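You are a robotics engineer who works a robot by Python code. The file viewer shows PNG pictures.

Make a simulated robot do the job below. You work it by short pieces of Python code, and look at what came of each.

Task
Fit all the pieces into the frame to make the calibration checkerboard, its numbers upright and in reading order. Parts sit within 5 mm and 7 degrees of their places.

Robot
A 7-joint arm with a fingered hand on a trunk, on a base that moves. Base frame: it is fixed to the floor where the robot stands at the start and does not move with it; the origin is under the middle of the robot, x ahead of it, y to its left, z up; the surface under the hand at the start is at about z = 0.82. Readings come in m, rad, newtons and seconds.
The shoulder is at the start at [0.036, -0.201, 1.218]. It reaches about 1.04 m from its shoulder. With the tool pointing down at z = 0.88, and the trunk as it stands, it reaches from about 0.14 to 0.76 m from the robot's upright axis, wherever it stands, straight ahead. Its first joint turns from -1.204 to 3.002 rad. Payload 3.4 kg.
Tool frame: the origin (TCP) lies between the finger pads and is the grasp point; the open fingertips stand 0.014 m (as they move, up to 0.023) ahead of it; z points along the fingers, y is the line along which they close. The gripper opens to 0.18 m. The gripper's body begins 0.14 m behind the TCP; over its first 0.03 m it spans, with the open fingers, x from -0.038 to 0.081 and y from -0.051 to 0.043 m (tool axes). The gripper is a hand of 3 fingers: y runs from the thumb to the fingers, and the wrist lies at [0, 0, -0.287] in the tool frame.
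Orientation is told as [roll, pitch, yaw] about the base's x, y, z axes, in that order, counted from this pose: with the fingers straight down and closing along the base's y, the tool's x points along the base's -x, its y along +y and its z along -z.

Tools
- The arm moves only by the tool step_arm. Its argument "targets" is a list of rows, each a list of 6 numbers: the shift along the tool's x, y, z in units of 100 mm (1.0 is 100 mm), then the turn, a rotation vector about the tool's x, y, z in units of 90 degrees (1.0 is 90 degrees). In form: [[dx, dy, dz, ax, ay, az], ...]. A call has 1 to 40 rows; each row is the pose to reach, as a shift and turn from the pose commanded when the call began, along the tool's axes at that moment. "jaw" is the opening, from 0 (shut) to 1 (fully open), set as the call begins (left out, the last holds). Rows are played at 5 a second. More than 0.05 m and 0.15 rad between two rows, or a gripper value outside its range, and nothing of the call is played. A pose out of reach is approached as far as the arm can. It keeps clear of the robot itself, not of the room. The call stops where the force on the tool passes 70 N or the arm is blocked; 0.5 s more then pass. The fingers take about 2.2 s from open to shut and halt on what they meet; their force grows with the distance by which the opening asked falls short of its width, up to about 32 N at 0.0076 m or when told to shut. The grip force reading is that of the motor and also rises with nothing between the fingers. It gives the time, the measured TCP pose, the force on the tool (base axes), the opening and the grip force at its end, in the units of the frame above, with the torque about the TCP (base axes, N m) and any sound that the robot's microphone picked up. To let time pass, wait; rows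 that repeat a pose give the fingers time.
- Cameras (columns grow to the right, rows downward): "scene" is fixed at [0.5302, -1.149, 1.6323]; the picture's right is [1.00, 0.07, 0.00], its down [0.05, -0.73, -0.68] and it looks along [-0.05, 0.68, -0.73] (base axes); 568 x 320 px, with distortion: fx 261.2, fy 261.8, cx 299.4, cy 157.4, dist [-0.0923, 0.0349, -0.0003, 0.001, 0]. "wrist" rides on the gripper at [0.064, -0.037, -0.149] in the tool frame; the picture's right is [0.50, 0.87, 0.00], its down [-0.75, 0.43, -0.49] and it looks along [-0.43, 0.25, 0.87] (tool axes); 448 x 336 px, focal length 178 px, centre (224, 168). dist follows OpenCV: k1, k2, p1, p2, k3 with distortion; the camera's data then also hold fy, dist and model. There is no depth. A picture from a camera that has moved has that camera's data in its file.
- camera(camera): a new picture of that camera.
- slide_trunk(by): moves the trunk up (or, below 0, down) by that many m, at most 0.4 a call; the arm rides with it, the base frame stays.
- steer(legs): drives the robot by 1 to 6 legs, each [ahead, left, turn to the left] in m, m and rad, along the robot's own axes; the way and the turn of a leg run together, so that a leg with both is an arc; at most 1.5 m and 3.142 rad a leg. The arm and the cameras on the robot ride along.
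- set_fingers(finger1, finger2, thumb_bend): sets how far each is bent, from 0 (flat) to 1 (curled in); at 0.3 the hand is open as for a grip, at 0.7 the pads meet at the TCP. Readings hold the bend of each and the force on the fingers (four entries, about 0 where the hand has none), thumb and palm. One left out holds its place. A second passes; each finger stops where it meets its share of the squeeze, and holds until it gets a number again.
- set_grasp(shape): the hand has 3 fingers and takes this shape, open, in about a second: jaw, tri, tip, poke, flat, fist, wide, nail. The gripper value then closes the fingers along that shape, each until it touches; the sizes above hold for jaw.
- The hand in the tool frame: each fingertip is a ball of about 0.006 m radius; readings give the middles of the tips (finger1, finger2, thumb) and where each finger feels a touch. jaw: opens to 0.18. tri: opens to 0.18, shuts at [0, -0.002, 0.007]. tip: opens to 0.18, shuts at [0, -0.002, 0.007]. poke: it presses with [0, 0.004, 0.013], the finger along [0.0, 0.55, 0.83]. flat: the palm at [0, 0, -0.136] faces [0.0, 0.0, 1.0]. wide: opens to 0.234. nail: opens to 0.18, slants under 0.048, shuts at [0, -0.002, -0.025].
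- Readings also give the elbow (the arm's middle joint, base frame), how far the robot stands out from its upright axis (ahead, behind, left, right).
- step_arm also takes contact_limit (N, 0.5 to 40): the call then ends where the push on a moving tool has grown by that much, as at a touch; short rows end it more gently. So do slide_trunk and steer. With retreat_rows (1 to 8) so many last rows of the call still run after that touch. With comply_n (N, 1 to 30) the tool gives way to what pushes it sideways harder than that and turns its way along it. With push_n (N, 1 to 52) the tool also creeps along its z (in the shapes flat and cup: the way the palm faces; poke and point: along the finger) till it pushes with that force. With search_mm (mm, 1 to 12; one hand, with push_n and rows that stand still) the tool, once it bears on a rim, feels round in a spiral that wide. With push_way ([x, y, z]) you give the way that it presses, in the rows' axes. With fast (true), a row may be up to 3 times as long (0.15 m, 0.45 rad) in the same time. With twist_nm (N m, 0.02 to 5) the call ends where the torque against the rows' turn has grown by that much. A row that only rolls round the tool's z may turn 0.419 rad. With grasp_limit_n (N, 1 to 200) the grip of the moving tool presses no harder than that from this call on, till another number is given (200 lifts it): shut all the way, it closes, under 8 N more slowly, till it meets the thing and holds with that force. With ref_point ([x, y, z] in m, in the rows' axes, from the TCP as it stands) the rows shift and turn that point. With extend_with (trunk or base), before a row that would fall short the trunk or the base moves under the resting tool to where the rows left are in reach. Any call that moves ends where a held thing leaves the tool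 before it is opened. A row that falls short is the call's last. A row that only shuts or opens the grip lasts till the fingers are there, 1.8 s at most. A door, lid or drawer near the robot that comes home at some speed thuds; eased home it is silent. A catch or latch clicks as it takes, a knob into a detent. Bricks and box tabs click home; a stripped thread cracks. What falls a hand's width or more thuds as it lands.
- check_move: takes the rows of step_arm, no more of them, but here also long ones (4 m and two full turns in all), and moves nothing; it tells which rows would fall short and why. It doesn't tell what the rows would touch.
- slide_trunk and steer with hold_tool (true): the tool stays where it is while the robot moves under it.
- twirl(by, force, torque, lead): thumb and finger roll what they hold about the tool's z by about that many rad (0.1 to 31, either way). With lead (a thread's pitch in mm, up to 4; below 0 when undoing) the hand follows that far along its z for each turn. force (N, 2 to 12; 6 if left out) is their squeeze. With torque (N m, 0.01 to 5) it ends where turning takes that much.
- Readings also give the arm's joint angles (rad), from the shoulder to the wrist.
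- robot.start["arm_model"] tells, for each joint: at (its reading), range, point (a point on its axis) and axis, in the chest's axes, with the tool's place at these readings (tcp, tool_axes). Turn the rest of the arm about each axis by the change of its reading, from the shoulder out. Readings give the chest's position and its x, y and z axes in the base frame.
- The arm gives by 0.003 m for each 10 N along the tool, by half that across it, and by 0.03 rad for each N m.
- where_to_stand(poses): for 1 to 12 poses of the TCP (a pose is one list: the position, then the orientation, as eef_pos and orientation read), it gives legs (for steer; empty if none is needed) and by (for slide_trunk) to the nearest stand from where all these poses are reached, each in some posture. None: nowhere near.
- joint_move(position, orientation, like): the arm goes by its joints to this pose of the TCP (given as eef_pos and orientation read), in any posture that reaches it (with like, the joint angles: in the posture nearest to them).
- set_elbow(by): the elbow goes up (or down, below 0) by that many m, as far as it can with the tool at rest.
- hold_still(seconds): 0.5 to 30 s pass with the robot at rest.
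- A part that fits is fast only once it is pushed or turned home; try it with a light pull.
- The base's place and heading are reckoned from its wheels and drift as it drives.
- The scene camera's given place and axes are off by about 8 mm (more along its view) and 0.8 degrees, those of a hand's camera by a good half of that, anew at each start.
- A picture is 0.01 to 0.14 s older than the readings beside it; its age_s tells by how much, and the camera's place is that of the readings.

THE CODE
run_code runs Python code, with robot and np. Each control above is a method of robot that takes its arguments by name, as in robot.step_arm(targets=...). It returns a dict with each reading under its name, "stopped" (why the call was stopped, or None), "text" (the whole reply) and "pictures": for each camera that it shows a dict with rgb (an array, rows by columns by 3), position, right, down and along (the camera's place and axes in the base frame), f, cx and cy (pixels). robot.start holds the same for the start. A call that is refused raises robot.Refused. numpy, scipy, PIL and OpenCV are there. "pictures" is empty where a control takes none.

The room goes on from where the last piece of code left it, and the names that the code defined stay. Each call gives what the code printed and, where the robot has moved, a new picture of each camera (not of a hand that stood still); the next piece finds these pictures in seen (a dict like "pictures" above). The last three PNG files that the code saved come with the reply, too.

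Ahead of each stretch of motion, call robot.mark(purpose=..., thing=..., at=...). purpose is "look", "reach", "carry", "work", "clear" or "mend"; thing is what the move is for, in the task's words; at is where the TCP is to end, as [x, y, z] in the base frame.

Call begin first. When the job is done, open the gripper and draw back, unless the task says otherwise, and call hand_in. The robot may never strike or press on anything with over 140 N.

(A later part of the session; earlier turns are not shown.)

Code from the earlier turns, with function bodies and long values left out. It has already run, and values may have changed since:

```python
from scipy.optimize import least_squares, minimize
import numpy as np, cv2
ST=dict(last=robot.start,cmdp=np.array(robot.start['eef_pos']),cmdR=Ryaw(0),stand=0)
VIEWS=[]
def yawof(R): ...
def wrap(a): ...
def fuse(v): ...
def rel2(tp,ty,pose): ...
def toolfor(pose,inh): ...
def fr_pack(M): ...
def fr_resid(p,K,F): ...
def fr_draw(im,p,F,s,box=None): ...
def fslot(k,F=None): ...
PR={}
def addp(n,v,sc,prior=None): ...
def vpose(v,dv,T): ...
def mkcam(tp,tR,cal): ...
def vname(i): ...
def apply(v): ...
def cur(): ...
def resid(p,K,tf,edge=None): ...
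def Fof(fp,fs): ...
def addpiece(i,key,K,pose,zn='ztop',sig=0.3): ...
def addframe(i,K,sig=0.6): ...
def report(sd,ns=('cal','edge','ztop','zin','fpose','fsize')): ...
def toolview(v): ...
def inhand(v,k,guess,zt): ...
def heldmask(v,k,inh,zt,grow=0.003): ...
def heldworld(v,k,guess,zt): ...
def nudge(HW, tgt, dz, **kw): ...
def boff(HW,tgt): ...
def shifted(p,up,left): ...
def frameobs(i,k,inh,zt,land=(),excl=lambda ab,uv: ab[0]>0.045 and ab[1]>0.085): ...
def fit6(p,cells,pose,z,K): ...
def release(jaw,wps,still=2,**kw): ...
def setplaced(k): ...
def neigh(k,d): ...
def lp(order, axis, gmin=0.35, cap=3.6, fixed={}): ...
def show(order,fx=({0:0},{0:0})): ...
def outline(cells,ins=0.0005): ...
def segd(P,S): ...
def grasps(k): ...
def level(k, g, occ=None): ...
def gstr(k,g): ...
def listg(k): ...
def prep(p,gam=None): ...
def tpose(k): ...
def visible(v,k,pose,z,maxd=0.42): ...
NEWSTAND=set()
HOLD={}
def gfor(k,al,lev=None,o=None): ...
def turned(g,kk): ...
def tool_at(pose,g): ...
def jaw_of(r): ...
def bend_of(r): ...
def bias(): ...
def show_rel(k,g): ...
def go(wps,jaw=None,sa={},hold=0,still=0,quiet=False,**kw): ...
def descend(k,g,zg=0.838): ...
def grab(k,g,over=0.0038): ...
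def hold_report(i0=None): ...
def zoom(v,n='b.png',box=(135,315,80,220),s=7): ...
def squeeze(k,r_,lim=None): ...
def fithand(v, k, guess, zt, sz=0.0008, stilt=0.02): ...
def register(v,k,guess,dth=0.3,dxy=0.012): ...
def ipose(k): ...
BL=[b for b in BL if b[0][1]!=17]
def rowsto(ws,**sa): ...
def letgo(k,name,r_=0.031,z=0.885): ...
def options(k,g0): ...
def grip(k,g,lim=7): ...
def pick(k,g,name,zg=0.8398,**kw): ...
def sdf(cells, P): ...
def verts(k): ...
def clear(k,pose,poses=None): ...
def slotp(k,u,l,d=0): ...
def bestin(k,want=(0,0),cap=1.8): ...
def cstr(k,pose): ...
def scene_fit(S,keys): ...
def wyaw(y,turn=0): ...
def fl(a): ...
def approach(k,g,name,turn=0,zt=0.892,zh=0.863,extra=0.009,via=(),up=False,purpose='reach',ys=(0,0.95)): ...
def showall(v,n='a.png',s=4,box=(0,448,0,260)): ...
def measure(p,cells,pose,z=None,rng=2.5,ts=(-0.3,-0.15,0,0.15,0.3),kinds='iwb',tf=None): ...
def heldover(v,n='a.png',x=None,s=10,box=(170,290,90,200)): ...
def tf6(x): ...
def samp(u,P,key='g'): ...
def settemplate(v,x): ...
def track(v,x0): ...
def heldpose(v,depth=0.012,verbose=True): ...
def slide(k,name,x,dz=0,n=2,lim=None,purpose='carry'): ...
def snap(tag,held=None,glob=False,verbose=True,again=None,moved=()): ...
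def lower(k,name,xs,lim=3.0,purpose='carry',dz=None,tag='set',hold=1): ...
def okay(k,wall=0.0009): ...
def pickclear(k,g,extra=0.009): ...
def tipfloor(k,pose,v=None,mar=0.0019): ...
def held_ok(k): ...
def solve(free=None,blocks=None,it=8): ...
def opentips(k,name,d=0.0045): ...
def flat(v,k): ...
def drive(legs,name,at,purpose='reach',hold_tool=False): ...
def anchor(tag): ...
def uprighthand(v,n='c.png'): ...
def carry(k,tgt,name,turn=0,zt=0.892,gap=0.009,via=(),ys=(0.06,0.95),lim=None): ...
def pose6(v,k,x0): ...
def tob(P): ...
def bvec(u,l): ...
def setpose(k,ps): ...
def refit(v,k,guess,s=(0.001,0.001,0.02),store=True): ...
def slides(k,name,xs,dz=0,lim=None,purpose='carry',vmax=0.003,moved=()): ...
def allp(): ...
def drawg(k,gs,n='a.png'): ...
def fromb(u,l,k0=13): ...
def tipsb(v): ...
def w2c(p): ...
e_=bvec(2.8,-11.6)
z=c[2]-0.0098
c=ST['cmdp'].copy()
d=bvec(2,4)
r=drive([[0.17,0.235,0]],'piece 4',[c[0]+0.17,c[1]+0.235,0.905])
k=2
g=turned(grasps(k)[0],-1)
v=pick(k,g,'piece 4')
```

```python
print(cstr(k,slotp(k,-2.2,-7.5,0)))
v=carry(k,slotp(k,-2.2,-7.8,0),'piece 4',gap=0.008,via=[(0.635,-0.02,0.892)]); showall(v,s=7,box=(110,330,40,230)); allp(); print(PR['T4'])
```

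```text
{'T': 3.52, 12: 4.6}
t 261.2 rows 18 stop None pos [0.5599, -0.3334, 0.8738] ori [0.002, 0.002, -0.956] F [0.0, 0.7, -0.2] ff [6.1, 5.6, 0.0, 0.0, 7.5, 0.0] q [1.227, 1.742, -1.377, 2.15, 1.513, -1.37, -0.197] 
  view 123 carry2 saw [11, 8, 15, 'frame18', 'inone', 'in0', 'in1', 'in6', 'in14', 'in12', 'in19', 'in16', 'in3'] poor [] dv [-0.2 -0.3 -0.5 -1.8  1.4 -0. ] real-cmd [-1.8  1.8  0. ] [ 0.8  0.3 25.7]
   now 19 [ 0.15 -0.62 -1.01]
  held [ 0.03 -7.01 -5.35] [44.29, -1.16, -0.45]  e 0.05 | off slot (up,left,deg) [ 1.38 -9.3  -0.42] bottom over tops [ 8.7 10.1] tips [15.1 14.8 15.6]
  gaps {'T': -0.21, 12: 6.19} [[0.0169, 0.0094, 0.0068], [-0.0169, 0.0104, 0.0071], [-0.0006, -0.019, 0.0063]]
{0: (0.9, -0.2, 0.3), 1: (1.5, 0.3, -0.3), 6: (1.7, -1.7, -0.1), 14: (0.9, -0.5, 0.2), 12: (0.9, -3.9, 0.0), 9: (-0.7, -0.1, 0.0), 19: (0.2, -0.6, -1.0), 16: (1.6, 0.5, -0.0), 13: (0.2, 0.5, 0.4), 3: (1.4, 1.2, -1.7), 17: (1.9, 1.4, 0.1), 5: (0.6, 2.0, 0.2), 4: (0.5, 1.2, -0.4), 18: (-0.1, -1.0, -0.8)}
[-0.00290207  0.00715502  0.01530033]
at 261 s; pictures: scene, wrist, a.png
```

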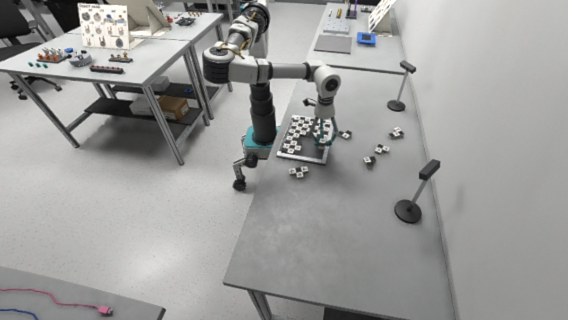

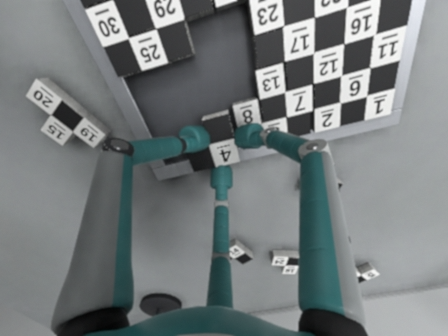

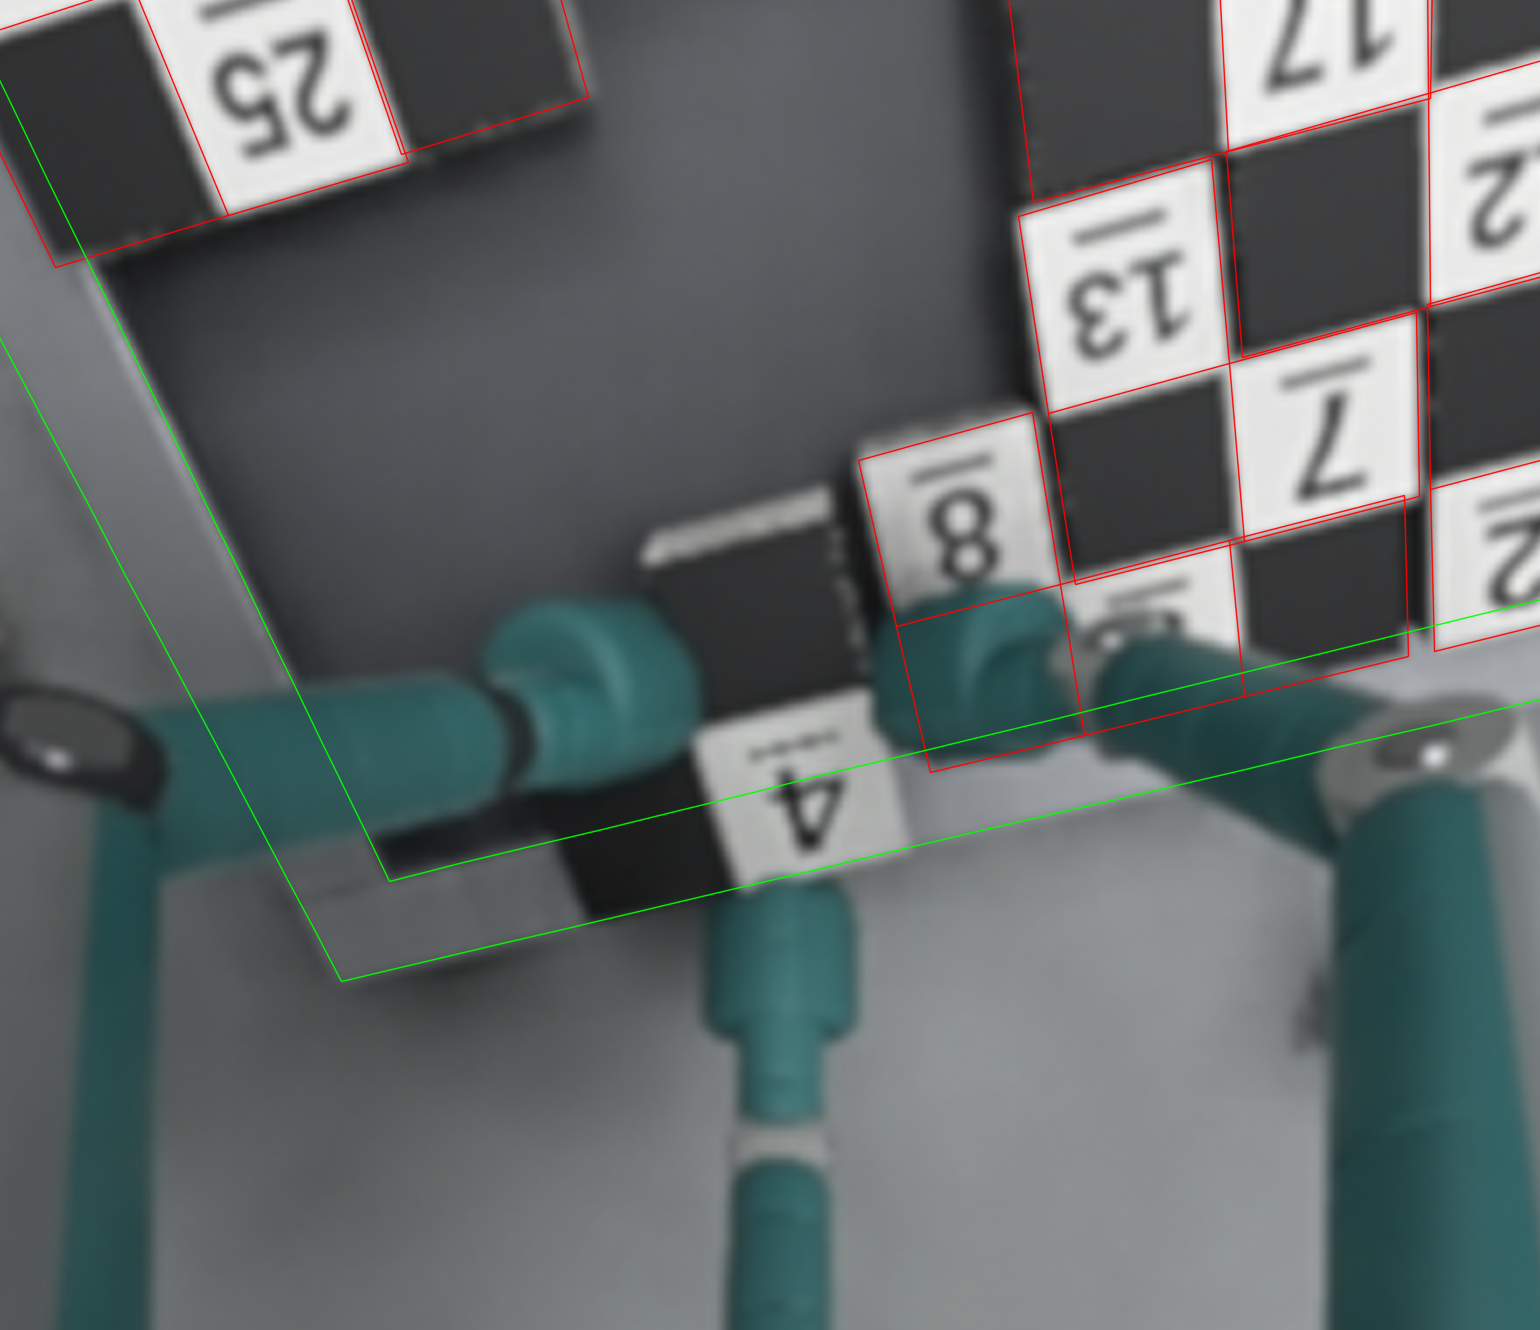

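```python
NEWSTAND.clear()
v=lower(k,'piece 4',[(-2.6,-8.0,0),(-2.6,1.2,0)],dz=0.0128,lim=3.0)
refit(v,12,(0.9,0.2,0)); refit(v,6,(1.7,-0.8,0)); allp(); showall(v,s=7,box=(140,360,40,230))
```

```text
t 263.2 rows 9 stop None pos [0.5568, -0.3236, 0.8592] ori [0.001, 0.004, -0.947] F [0.0, 0.2, -0.2] ff [6.6, 5.7, 0.1, 0.0, 8.1, 0.0] q [1.201, 1.735, -1.396, 2.175, 1.485, -1.335, -0.171] 
  view 124 set2 saw [8, 15, 'frame19', 'inone', 'in0', 'in1', 'in6', 'in14', 'in19', 'in16', 'in3', 'in18'] poor [] dv [ 0.3  0.2  0.9 -2.  -0.3  0.3] real-cmd [-1.7  1.9 -1.4] [ 0.3  0.6 26.6]
   now 6 [ 1.47 -0.41  0.17]
   now 18 [ 0.36 -1.07 -0.97]
  held [ 0.15 -7.89 -5.31] [44.61, -1.3, 0.87]  e 0.08 | off slot (up,left,deg) [-2.83  0.71  0.35] bottom over tops [-5.7 -4.2] tips [0.7 0.6 1.4]
  gaps {'T': 3.97, 12: -3.73}
refit 12 [0.74 0.55 0.49] n 18 e 0.08 sd [0.08 0.15 0.28]
refit 6 [ 1.47 -0.41  0.17] n 40 e 0.07 sd [0.04 0.05 0.13]
{0: (0.9, -0.2, 0.2), 1: (1.5, 0.3, -0.4), 6: (1.5, -0.4, 0.2), 14: (1.0, -0.5, 0.2), 12: (0.7, 0.6, 0.5), 9: (-0.7, -0.1, 0.0), 19: (0.1, -0.6, -1.0), 16: (1.6, 0.5, -0.0), 13: (0.2, 0.5, 0.4), 3: (1.4, 1.2, -1.7), 17: (1.9, 1.4, 0.1), 5: (0.6, 2.0, 0.2), 4: (0.5, 1.2, -0.4), 18: (0.4, -1.1, -1.0)}
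at 263 s; pictures: scene, wrist, a.png
```

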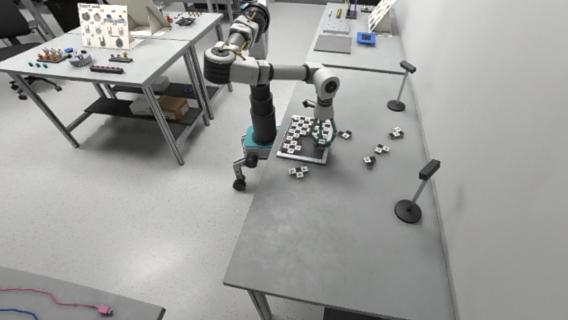

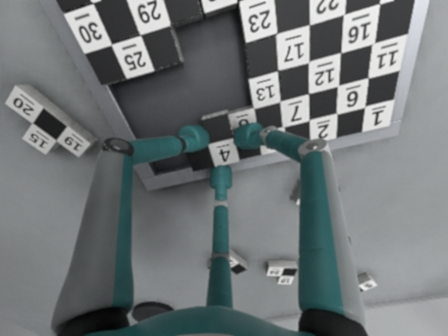

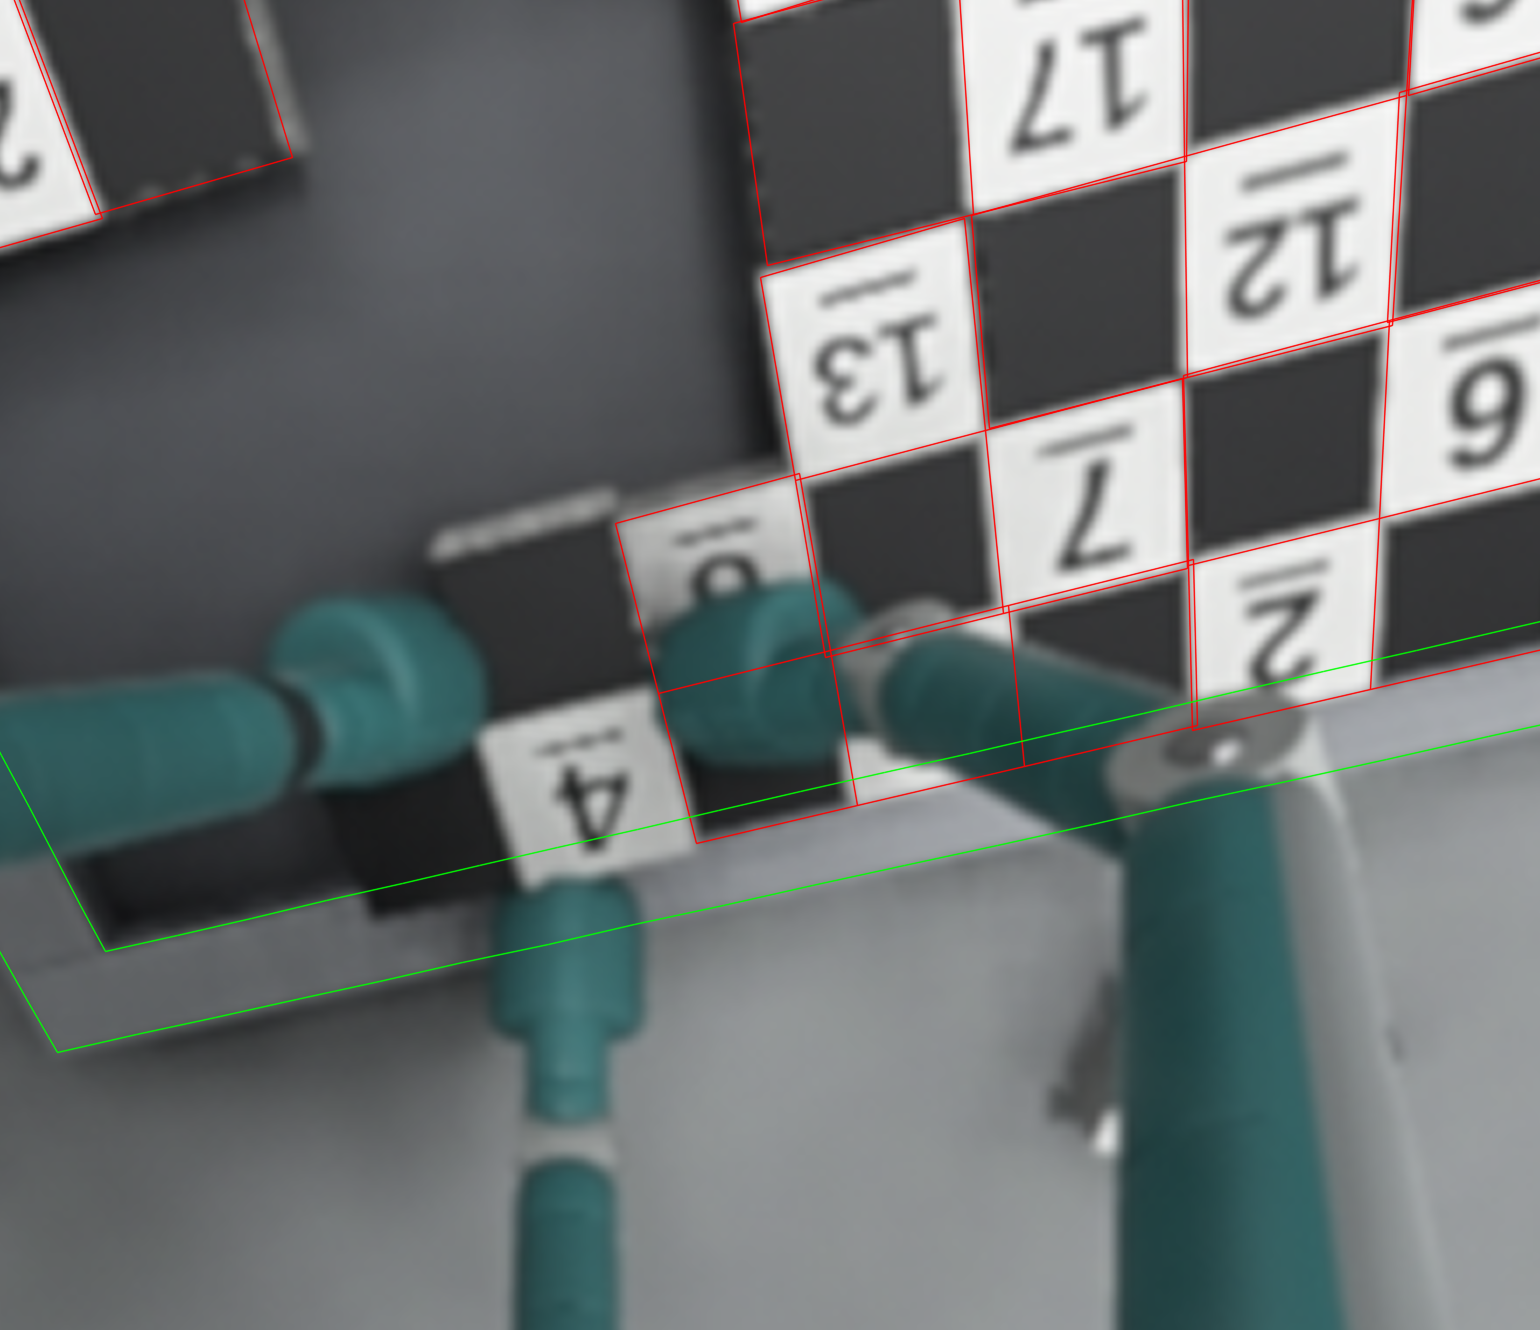

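```python
if okay(k,wall=0.0015): v=opentips(k,'piece 4'); print(flat(v,k)); allp(); showall(v,s=7,box=(140,360,40,230))
listg(7); options(7,grasps(7)[0]); print(tpose(7))
```

```text
t 264.1 opened [20.1 19.8 19. ] [26.1 24.1 25. ] [0.4, 0.0, 0.0, 0.0, 0.0, 0.0] None 
  view 125 after2 saw [8, 15, 'frame19', 'inone', 'in0', 'in1', 'in6', 'in14', 'in19', 'in16', 'in3', 'in18', 'in2'] poor [] dv [-0.1  0.6 -0.4 -2.4  0.4 -0.3] real-cmd [-1.8  2.9 -1.8] [ 1.2  1.2 26.9]
   now 2 [-5.78 -0.09 -1.35]
  before [-2.83  0.71  0.35] after [-5.78 -0.09 -1.35] {'T': 6.62, 12: 0.86}
flat 2: dz -0.5 tilt [ 0.3 -0. ] e 0.08/0.07 n 29
{0: (0.9, -0.2, 0.2), 1: (1.5, 0.3, -0.4), 6: (1.4, -0.2, 0.1), 14: (1.0, -0.5, 0.2), 12: (0.7, 0.6, 0.5), 9: (-0.7, -0.1, 0.0), 19: (0.1, -0.6, -1.0), 16: (1.6, 0.5, -0.0), 13: (0.2, 0.5, 0.4), 3: (1.4, 1.2, -1.7), 17: (1.9, 1.4, 0.1), 5: (0.6, 2.0, 0.2), 4: (0.5, 1.2, -0.4), 18: (0.4, -1.1, -0.9), 2: (-5.8, -0.1, -1.4)}
7 al 105 o [15. -3.] r [20.8 19.6 21.6] ob [15.  5. 15.] cd 21 m -4 q 3.1 lev [1, 0, 1]
7 al 90 o [11. -6.] r [20.  19.2 24.8] ob [30.  5.  0.] cd 12 m -1 q 4.7 lev [1, 0, 1]
7 al 0 o [18.  1.] r [19.6 20.4 24.4] ob [ 5. 30.  0.] cd 13 m -6 q 5.2 lev [0, 1, 1]
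7 al 30 o [-22.  -6.] r [26.4 19.2 20. ] ob [ 0. 30. 30.] cd 12 m -12 q 9.6 lev [0, 0, 1]
 kk -1 pick yaw 9 place yaw -24 turn1 64 turn2 -33
 kk 0 pick yaw 129 place yaw 96 turn1 -176 turn2 -33
 kk 1 pick yaw -111 place yaw -144 turn1 -56 turn2 -33
[ 0.91071259 -0.20516254  0.41667487]
at 264 s; pictures: scene, wrist, a.png
```

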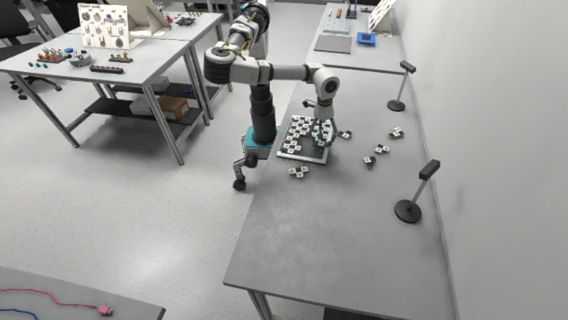

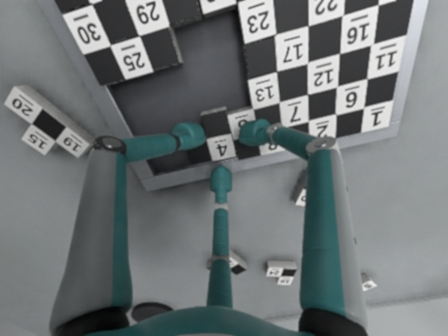

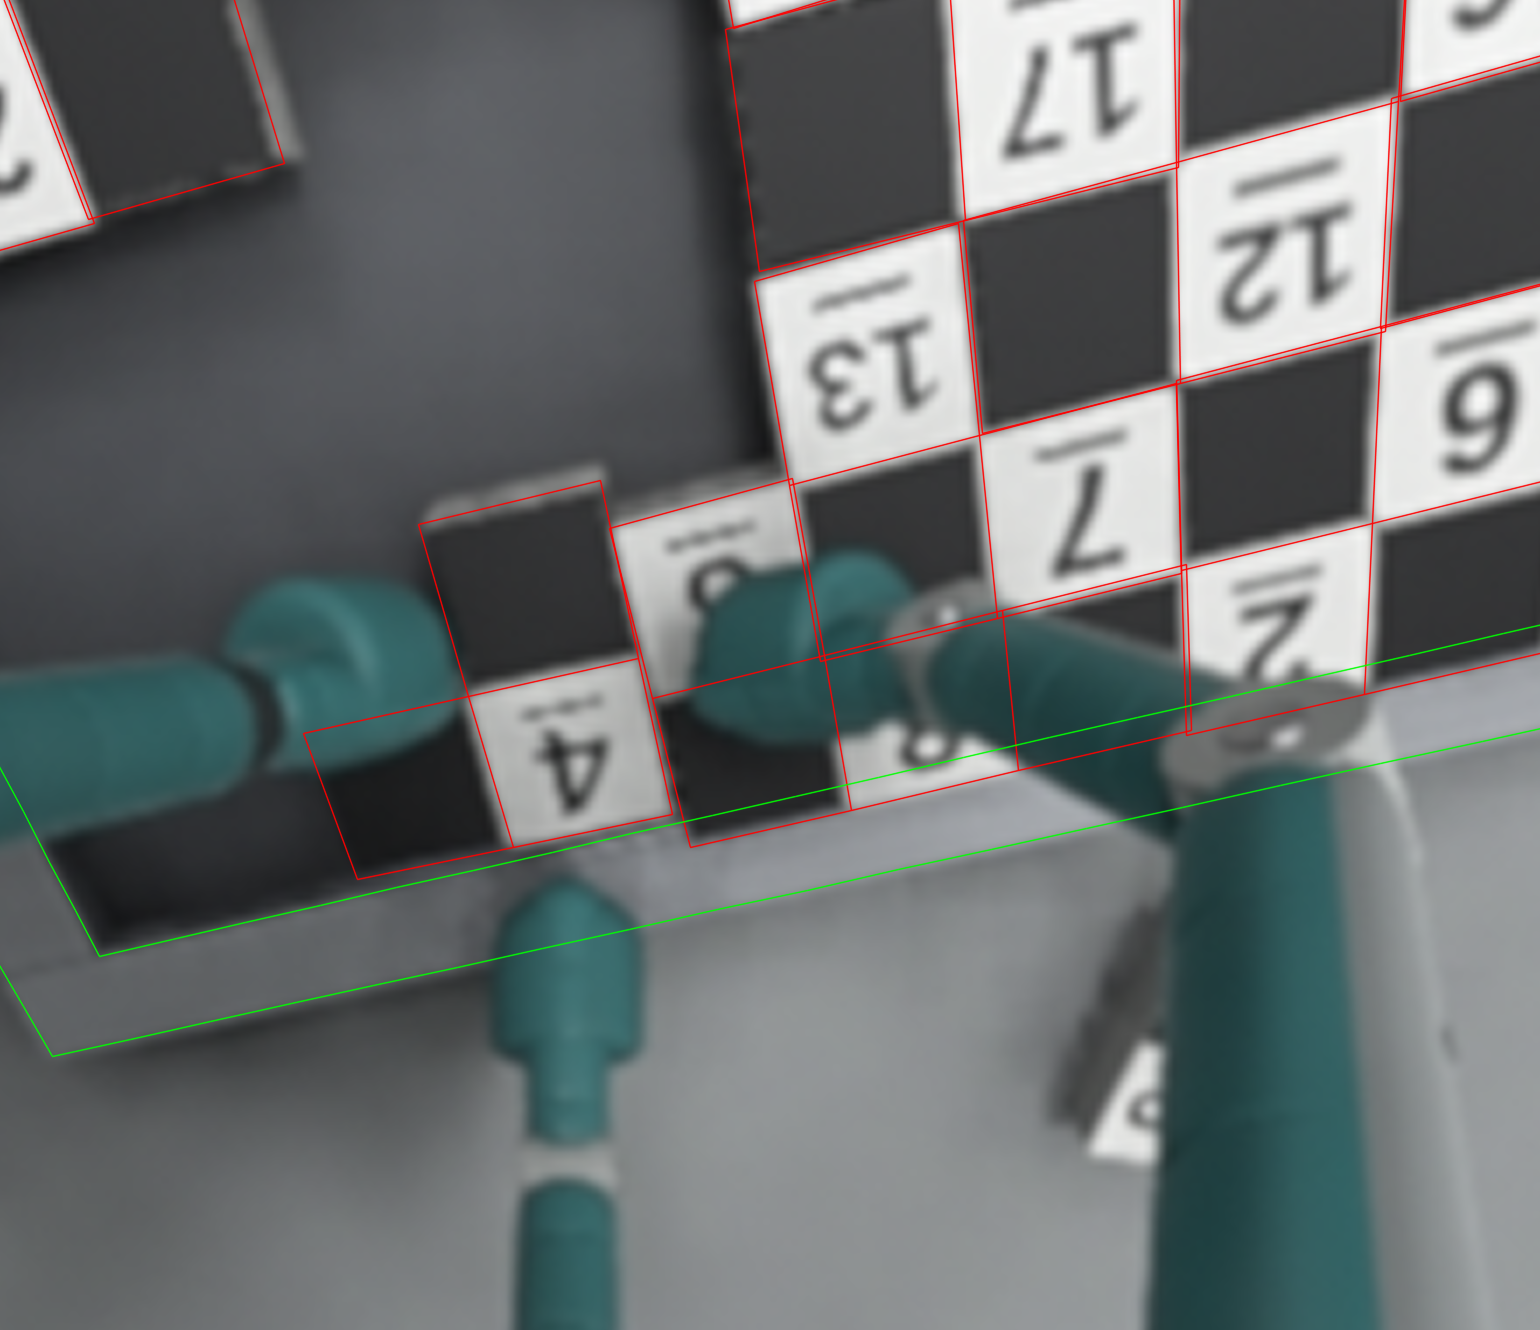

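```python
print(VIEWS[-1].keys())
for i,u in enumerate(VIEWS):
    tg=u.get('tag','')
    if tg.startswith('after') or tg.startswith('rel'):
        p=VIEWS[i-1]
        if 'hold' not in p: print(i,tg,'no hold'); continue
        kk=p['hold']['k']; x=p['hold'].get('x',None)
        if x is None: x=np.r_[p['hold']['inh'],p['hold']['zt'],0,0]
        bs=[b for b in BL if b[0][1]==i and b[0][0]!='hand' and str(b[0][2]).startswith('in%s_'%kk)]
        if not bs: print(i,tg,'no block'); continue
        ps=PR['p_'+bs[0][0][2]]; after=rel2(u['P'],yawof(u['R']),ps); d=(after[:2]-p['hold']['inh'][:2])*1000
        az=np.degrees(np.arctan2(d[1],d[0]))
        r0=np.linalg.norm(np.array(p['read']['fingertips'])[:,:2],axis=1)*1000; r1=np.linalg.norm(np.array(u['read']['fingertips'])[:,:2],axis=1)*1000
        ff=np.array(p['read']['finger forces'])[[0,1,4]]
        print(i,tg,'hop %.1f az %4.0f rot %.1f'%(np.linalg.norm(d),az,np.degrees(wrap(after[2]-p['hold']['inh'][2]))),'com az %4.0f'%np.degrees(np.arctan2(p['hold']['inh'][1],p['hold']['inh'][0])),'drop %.1f'%((p['P'][2]+p['hold']['zt']-PR['zin'][0])*1000),'r',r0.round(1),'dr',(r1-r0).round(1),'ff',ff,'bend',p['read'].get('bend'),u['read'].get('bend'))
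```

```text
dict_keys(['position', 'right', 'down', 'along', 'f', 'cx', 'cy', 'age_s', 'rgb', 'sd', 'tp', 'tR', 'tag', 'stand', 'tips', 'opening', 'nom', 'cmdp', 'cmdR', 'read', 'tp0', 'tR0', 'P', 'R', 'g0', 'g', 'wl', 'mask', 'mask0', 'KF'])
11 after0 no hold
20 after1 hop 5.6 az  -73 rot 0.1 com az -101 drop 13.2 r [23.2 19.7 17.2] dr [ 5.2 10.9 11.6] ff [10.2 13.1 16.6] bend [0.63, 0.64, 0.65] [0.6, 0.6, 0.6]
26 after6 hop 0.8 az -144 rot 0.7 com az  149 drop 10.8 r [20.8 19.7 18.1] dr [5.7 5.3 3.7] ff [7.9 5.8 4.9] bend [0.64, 0.64, 0.64] [0.61, 0.62, 0.63]
36 after14 hop 1.3 az   -0 rot -0.0 com az  145 drop 10.8 r [20.7 20.3 18.3] dr [4.2 5.1 4.2] ff [9.5 6.1 6.9] bend [0.64, 0.64, 0.64] [0.62, 0.62, 0.63]
42 after12 hop 2.6 az  107 rot -1.9 com az   -3 drop 10.0 r [18.8 20.4 19.3] dr [2.4 5.8 5.9] ff [5.4 9.8 5.5] bend [0.64, 0.64, 0.63] [0.64, 0.62, 0.62]
48 after9 hop 1.8 az   64 rot 1.5 com az   86 drop 2.8 r [23.5 20.8 19. ] dr [2.  3.8 1.1] ff [6.9 6.4 4.9] bend [0.63, 0.64, 0.64] [0.62, 0.62, 0.63]
54 after19 hop 2.0 az  -48 rot -0.2 com az  149 drop 11.1 r [19.9 19.7 19.2] dr [3.7 4.5 5. ] ff [7.7 5.3 5.7] bend [0.64, 0.64, 0.63] [0.62, 0.62, 0.62]
63 after16 hop 0.8 az  -81 rot 0.9 com az  -93 drop 11.9 r [19.3 19.5 18.9] dr [4.8 4.1 6.6] ff [5.5 6.1 8.2] bend [0.64, 0.64, 0.64] [0.62, 0.62, 0.62]
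70 after13 no block
86 after3 hop 1.1 az  114 rot -0.3 com az  147 drop 12.0 r [20.5 18.3 19. ] dr [7.5 5.9 5.8] ff [8.2 6.1 5.6] bend [0.64, 0.65, 0.64] [0.61, 0.62, 0.62]
93 after17 hop 1.3 az -156 rot 0.4 com az  -59 drop 12.0 r [18.9 19.  20.9] dr [5.6 5.6 5.9] ff [5.6 5.1 7.6] bend [0.65, 0.64, 0.63] [0.62, 0.62, 0.6]
100 after5 hop 3.4 az   48 rot 0.6 com az   82 drop 11.4 r [19.6 21.5 18.2] dr [5.6 5.5 7. ] ff [4.6 7.6 2.3] bend [0.64, 0.64, 0.63] [0.62, 0.61, 0.62]
109 after4 hop 1.0 az    1 rot 1.8 com az  -45 drop 11.3 r [19.4 19.4 23.2] dr [4.8 4.4 6. ] ff [5.  7.1 9.7] bend [0.64, 0.64, 0.62] [0.62, 0.62, 0.6]
115 after18 hop 3.0 az -157 rot -0.9 com az  148 drop 11.6 r [20.3 19.6 18.6] dr [7.4 5.4 5.3] ff [7.  5.2 4.6] bend [0.64, 0.64, 0.64] [0.61, 0.62, 0.62]
125 after2 hop 3.0 az  -98 rot -1.7 com az  -88 drop 9.8 r [20.1 19.8 19. ] dr [6.  4.3 6. ] ff [6.6 5.7 8.1] bend [0.64, 0.64, 0.64] [0.61, 0.62, 0.61]
at 264 s; pictures: none, as the robot has not moved
```

```python
k=11; options(k,grasps(k)[0]); g=turned(grasps(k)[0],0); print(pickclear(k,g),g['rr'],gstr(k,g))
v=pick(k,g,'piece 14',up=True)
if held_ok(k): uprighthand(v)
```

```text
kk -1 pick yaw -178 place yaw -24 turn1 -123 turn2 154
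 kk 0 pick yaw -58 place yaw 96 turn1 -3 turn2 154
 kk 1 pick yaw 62 place yaw -144 turn1 117 turn2 154
{} [0.02   0.0208 0.02  ] al 105 o [ 6. -6.] r [20.  20.8 20. ] ob [15.  5. 15.] cd 20 m 6 q 1.6 lev [0, 0, 2]
t 267.0 rows 9 stop None pos [0.7555, -0.3987, 0.8607] ori [0.004, 0.008, -1.028] F [0.4, 0.1, -0.6] ff [0.0, 0.1, 0.0, 0.0, 0.0, 0.0] q [1.306, 1.218, -1.316, 1.37, 1.475, -1.504, -0.405] 
  view 126 hover11 saw [7, 11] poor [] dv [ 0.3 -0.4 -0.4  0.6 -0.8 -0.1] real-cmd [-0.5  8.2 -4.1] [ 8.7 -1.9 28.4]
  tool off grasp pose mm [0.1 3. ] deg 0.1 z 0.8607
t 267.9 rows 3 stop None pos [0.7562, -0.3993, 0.8434] ori [0.004, 0.008, -1.028] F [0.2, -0.2, -0.1] ff [0.0, 0.0, 0.1, 0.0, 0.0, 0.1] q [1.276, 1.206, -1.319, 1.347, 1.471, -1.47, -0.415] 
  view 127 down11 saw [7, 11] poor [] dv [-0.3 -0.9 -0.8  0.1 -1.2  0.2] real-cmd [-0.   9.5 -2.3] [ 9.4 -1.8 29.7]
  tool off grasp pose mm [0.5 1.3] deg 0.1 z 0.8416
off
at 268 s; pictures: scene, wrist
```

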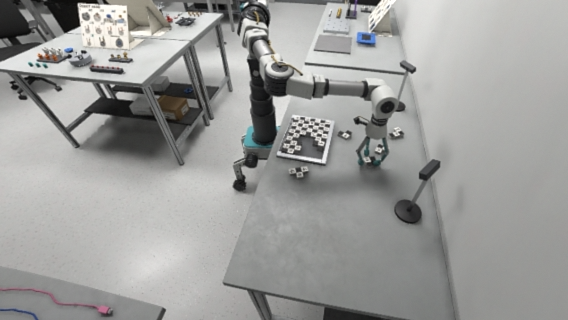

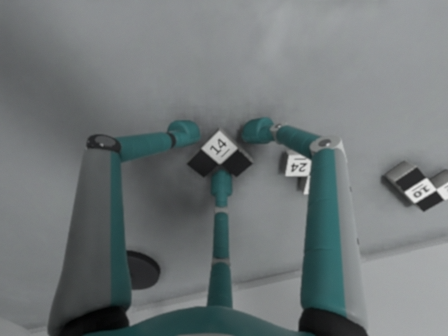

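```python
def finish(k,g,zg=0.8398):
    v=snap('down%sb'%k); P,y=cur(); t=tool_at(tpose(k),g); c=ST['cmdp']
    if abs(P[2]-zg)>0.001:
        d=t[:2]-P[:2]; r=go([(c[0]+d[0]*0.6,c[1]+d[1]*0.6,c[2]+zg-P[2],0)],nmin=2); v=snap('down%sc'%k); show_rel(k,g)
    P,y=cur()
    if abs(P[2]-zg)<0.0013 and np.linalg.norm(P[:2]-t[:2])<0.003: v=grip(k,g)
    return v
v=finish(k,g)
if held_ok(k): uprighthand(v)
```

```text
view 128 down11b saw [7, 11] poor [] dv [-0.3 -0.9 -0.8  0.1 -1.1  0.2] real-cmd [-0.   9.6 -2.3] [ 9.3 -1.7 29.7]
t 268.6 rows 2 stop None pos [0.7559, -0.4019, 0.8408] ori [0.008, 0.006, -1.028] F [0.0, -0.1, 0.2] ff [0.0, 0.0, 0.0, 0.0, 0.0, 0.0] q [1.272, 1.204, -1.319, 1.34, 1.471, -1.466, -0.421] 
  view 129 down11c saw [7, 11] poor [] dv [-0.3  0.2 -0.8 -0.4 -0.4 -0.3] real-cmd [ 0.5  9.  -2.6] [ 9.  -3.5 30. ]
  tool off grasp pose mm [0.7 0. ] deg 0.1 z 0.8395
t 269.6 grip 6.9 [4.8, 5.9, 0.0, 0.0, 5.5, 0.1] open 0.0293 tips [[0.0167, 0.0104, 0.0067], [-0.0181, 0.0093, 0.0064], [0.0, -0.0192, 0.0069]] touch [[0.0129, 0.008, 0.0074], [-0.0149, 0.0082, 0.0074], [-0.0014, -0.0148, 0.0067]] r [19.7 20.3 19.2] F [0.1, -0.7, 0.3]
  view 130 grip11 saw [7] poor [] dv [-0.4 -0.1 -0.2  0.1 -0.3  0.8] real-cmd [ 0.2  8.6 -2.2] [ 8.6 -2.1 30.5]
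  in hand [6.96 4.12] -104.46 e 0.089 | 6dof [ 7.04  4.18 -4.57] [-1.0458e+02 -1.6300e+00 -1.0000e-02] 0.052 zt -4.5 n 32 moved [-0.   0.5  0.6]
  held [ 7.04  4.2  -4.6 ] [-104.55, -1.14, 0.04] [-0.03 -0.51] e 0.05 | off slot (up,left,deg) [ 268.23  -55.89 -153.32] bottom over tops [-24.  -23.2] tips [-18.5 -18.2 -18.7]
at 270 s; pictures: scene, wrist, c.png
```

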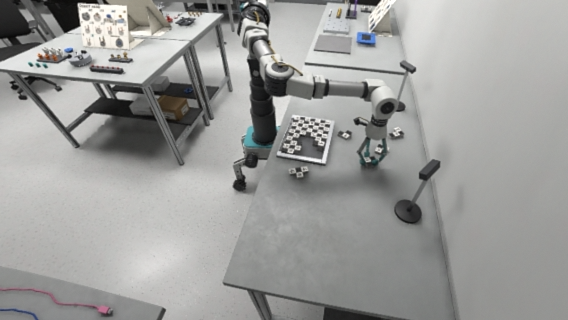

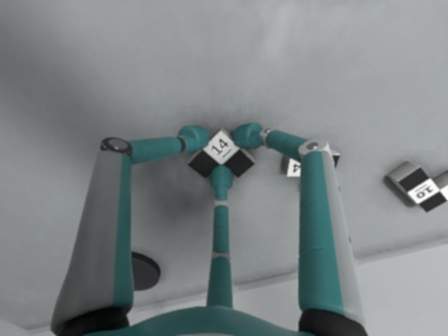

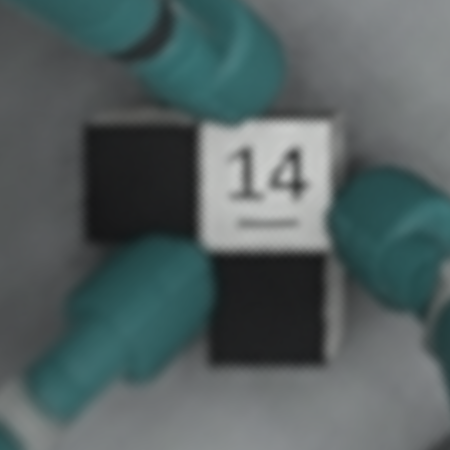

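```python
def bestin2(k,x0,cap=2.6,wr=0.012):
    def f(x):
        c=np.array(list(clear(k,slotp(k,*x)).values())+[1])*1000
        return np.log(np.sum(np.exp(-np.minimum(c,cap)*6)))/6+0.005*np.hypot(x[0],x[1])+wr*abs(x[2])
    b=minimize(f,np.array(x0,float),method='Nelder-Mead',options=dict(xatol=0.03,fatol=1e-3,initial_simplex=np.array(x0,float)+np.vstack([np.zeros(3),np.eye(3)*1.2])))
    print('  best way in',np.round(b.x,2),cstr(k,slotp(k,*b.x))); return b.x
print(cstr(k,slotp(k,-8,-0.6,0)))
for cap in (2.0,2.6,3.2): bestin2(k,(-9,-2,-8),cap)
```

```text
{6: 1.31, 12: 9.8, 3: 2.17, 18: 1.82, 2: 3.14}
  best way in [-6.56 -1.18 -1.65] {6: 2.0, 12: 7.55, 3: 2.81, 18: 2.0, 2: 2.1}
  best way in [-7.51 -1.69 -4.83] {6: 2.74, 12: 6.99, 3: 3.19, 18: 2.6, 2: 2.63}
  best way in [-8.56 -1.94 -7.77] {6: 3.22, 12: 6.71, 3: 3.4, 18: 3.2, 2: 3.21}
at 270 s; pictures: none, as the robot has not moved
```

```python
t=toolfor(slotp(k,-8.6,-1.9,-7.8),HOLD['inh']); print(np.degrees(wyaw(t[2],0)))
v=carry(k,slotp(k,-8.6,-1.9,-7.8),'piece 14',gap=0.007); showall(v,s=7,box=(110,330,40,230)); allp()
```

```text
145.51814702543174
t 274.8 rows 24 stop None pos [0.5017, -0.3099, 0.871] ori [0.004, -0.007, 1.511] F [-0.3, 0.6, 0.1] ff [4.8, 7.1, 0.0, 0.1, 5.2, 0.0] q [1.227, 1.88, -1.44, 2.325, 1.489, -1.311, -2.623] 
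  view 131 carry11 saw [10, 'frame29', 'in0', 'in1', 'in14', 'in19', 'in16', 'in13', 'in3', 'in17', 'in5', 'in4', 'in2'] poor [] dv [ 0.4 -0.9  0.3 -0.8 -0.6 -0.7] real-cmd [-3.3  2.3 -1. ] [ 6.8  2.7 29.1]
  held [ 7.46  4.47 -5.3 ] [-104.45, -1.04, 0.16]  e 0.06 | off slot (up,left,deg) [-10.48  -0.51  -7.79] bottom over tops [5.6 7. ] tips [11.8 12.3 11.8]
  gaps {6: 2.07, 12: 8.61, 3: 2.03, 18: 4.37, 2: 5.4} [[0.0172, 0.0095, 0.0069], [-0.0181, 0.0093, 0.0064], [0.0, -0.0192, 0.0069]]
{0: (0.9, -0.2, 0.2), 1: (1.5, 0.3, -0.4), 6: (1.4, -0.2, 0.1), 14: (1.0, -0.5, 0.2), 12: (0.7, 0.6, 0.5), 9: (-0.7, -0.1, 0.0), 19: (0.1, -0.6, -1.0), 16: (1.6, 0.5, -0.0), 13: (0.2, 0.5, 0.3), 3: (1.4, 1.2, -1.7), 17: (1.9, 1.4, 0.1), 5: (0.6, 2.0, 0.2), 4: (0.5, 1.2, -0.4), 18: (0.4, -1.1, -0.9), 2: (-5.8, -0.0, -1.6)}
at 275 s; pictures: scene, wrist, a.png
```

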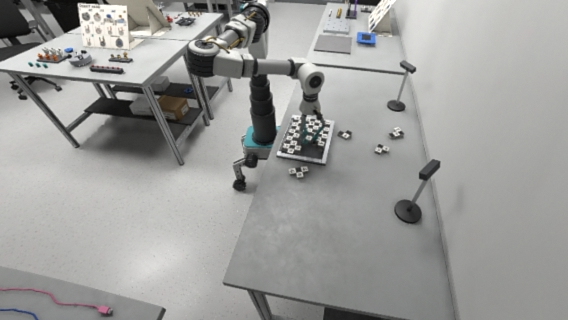

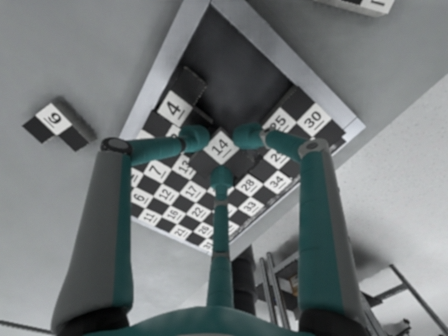

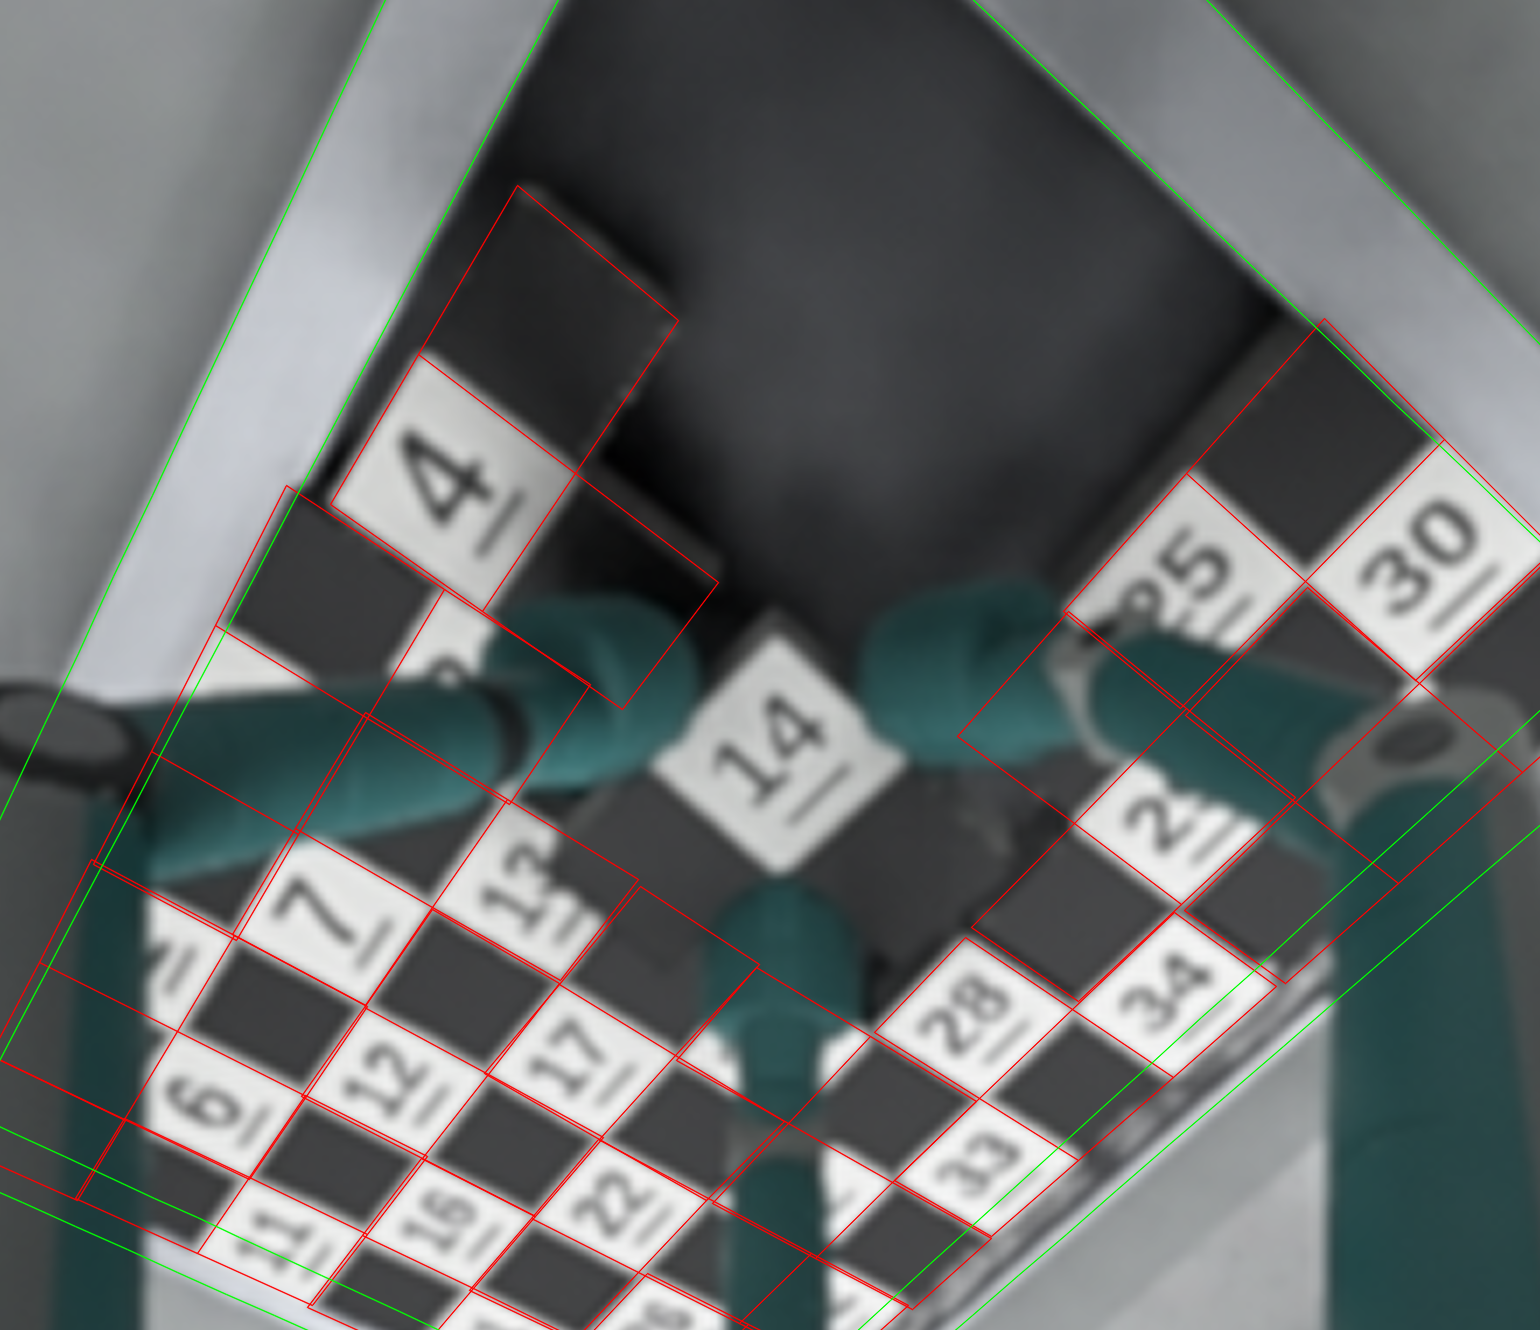

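```python
dz=-0.0099; HW=HOLD['HW']
ws=[nudge(HW,slotp(k,*x),dz) for x in [(-9.8,-1.4,-7.8),(-6.0,-0.8,0),(1.2,-1.0,0)]]; ws=[w[:3] for w in ws[:-1]]+[ws[-1]]
robot.mark(purpose='carry',thing='piece 14',at=fl(ws[-1][:3]))
r=go(ws,vmax=0.003,blend=0.0015,sa=dict(contact_limit=3),yawspan=(0.46,0.7))
v=snap('set11',held=k); heldpose(v); refit(v,2,(0.2,0,0),s=(0.002,0.001,0.03)); print(cstr(k,HOLD['HW'])); allp(); showall(v,s=7,box=(110,330,40,230))
```

```text
t 277.5 rows 10 stop None pos [0.5152, -0.3128, 0.8607] ori [0.0, -0.01, 1.642] F [-0.8, 0.8, -0.9] ff [5.0, 7.0, 0.0, 0.0, 4.9, 0.1] q [1.206, 1.843, -1.44, 2.29, 1.477, -1.293, -2.751] 
  view 132 set11 saw [10, 15, 'frame29', 'in1', 'in6', 'in14', 'in16', 'in13', 'in3', 'in17', 'in5', 'in4', 'in18'] poor [('in2', 0.06)] dv [-0.1  0.  -0.1 -2.3 -0.4  1.4] real-cmd [-3.3  3.2 -1. ] [ 8.5  1.1 26.1]
  held [ 7.6   4.46 -5.23] [-103.87, -0.2, 0.02]  e 0.08 | off slot (up,left,deg) [ 1.12 -0.06  0.41] bottom over tops [-3.9 -3.2] tips [2.9 2.4 1.9]
refit 2 [1.01 0.19 0.06] n 18 e 0.05 sd [0.16 0.1  0.52]
{6: 0.68, 12: 0.88, 3: 2.14, 18: 2.96, 2: 0.74}
{0: (0.9, -0.2, 0.2), 1: (1.5, 0.3, -0.4), 6: (1.5, -0.2, 0.2), 14: (1.0, -0.5, 0.2), 12: (0.7, 0.6, 0.5), 9: (-0.7, -0.1, 0.0), 19: (0.1, -0.6, -1.0), 16: (1.6, 0.5, -0.0), 13: (0.2, 0.5, 0.3), 3: (1.4, 1.2, -1.7), 17: (1.9, 1.4, 0.1), 5: (0.6, 2.0, 0.2), 4: (0.4, 1.2, -0.4), 18: (0.3, -1.1, -0.9), 2: (1.0, 0.2, 0.1)}
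at 277 s; pictures: scene, wrist, a.png
```

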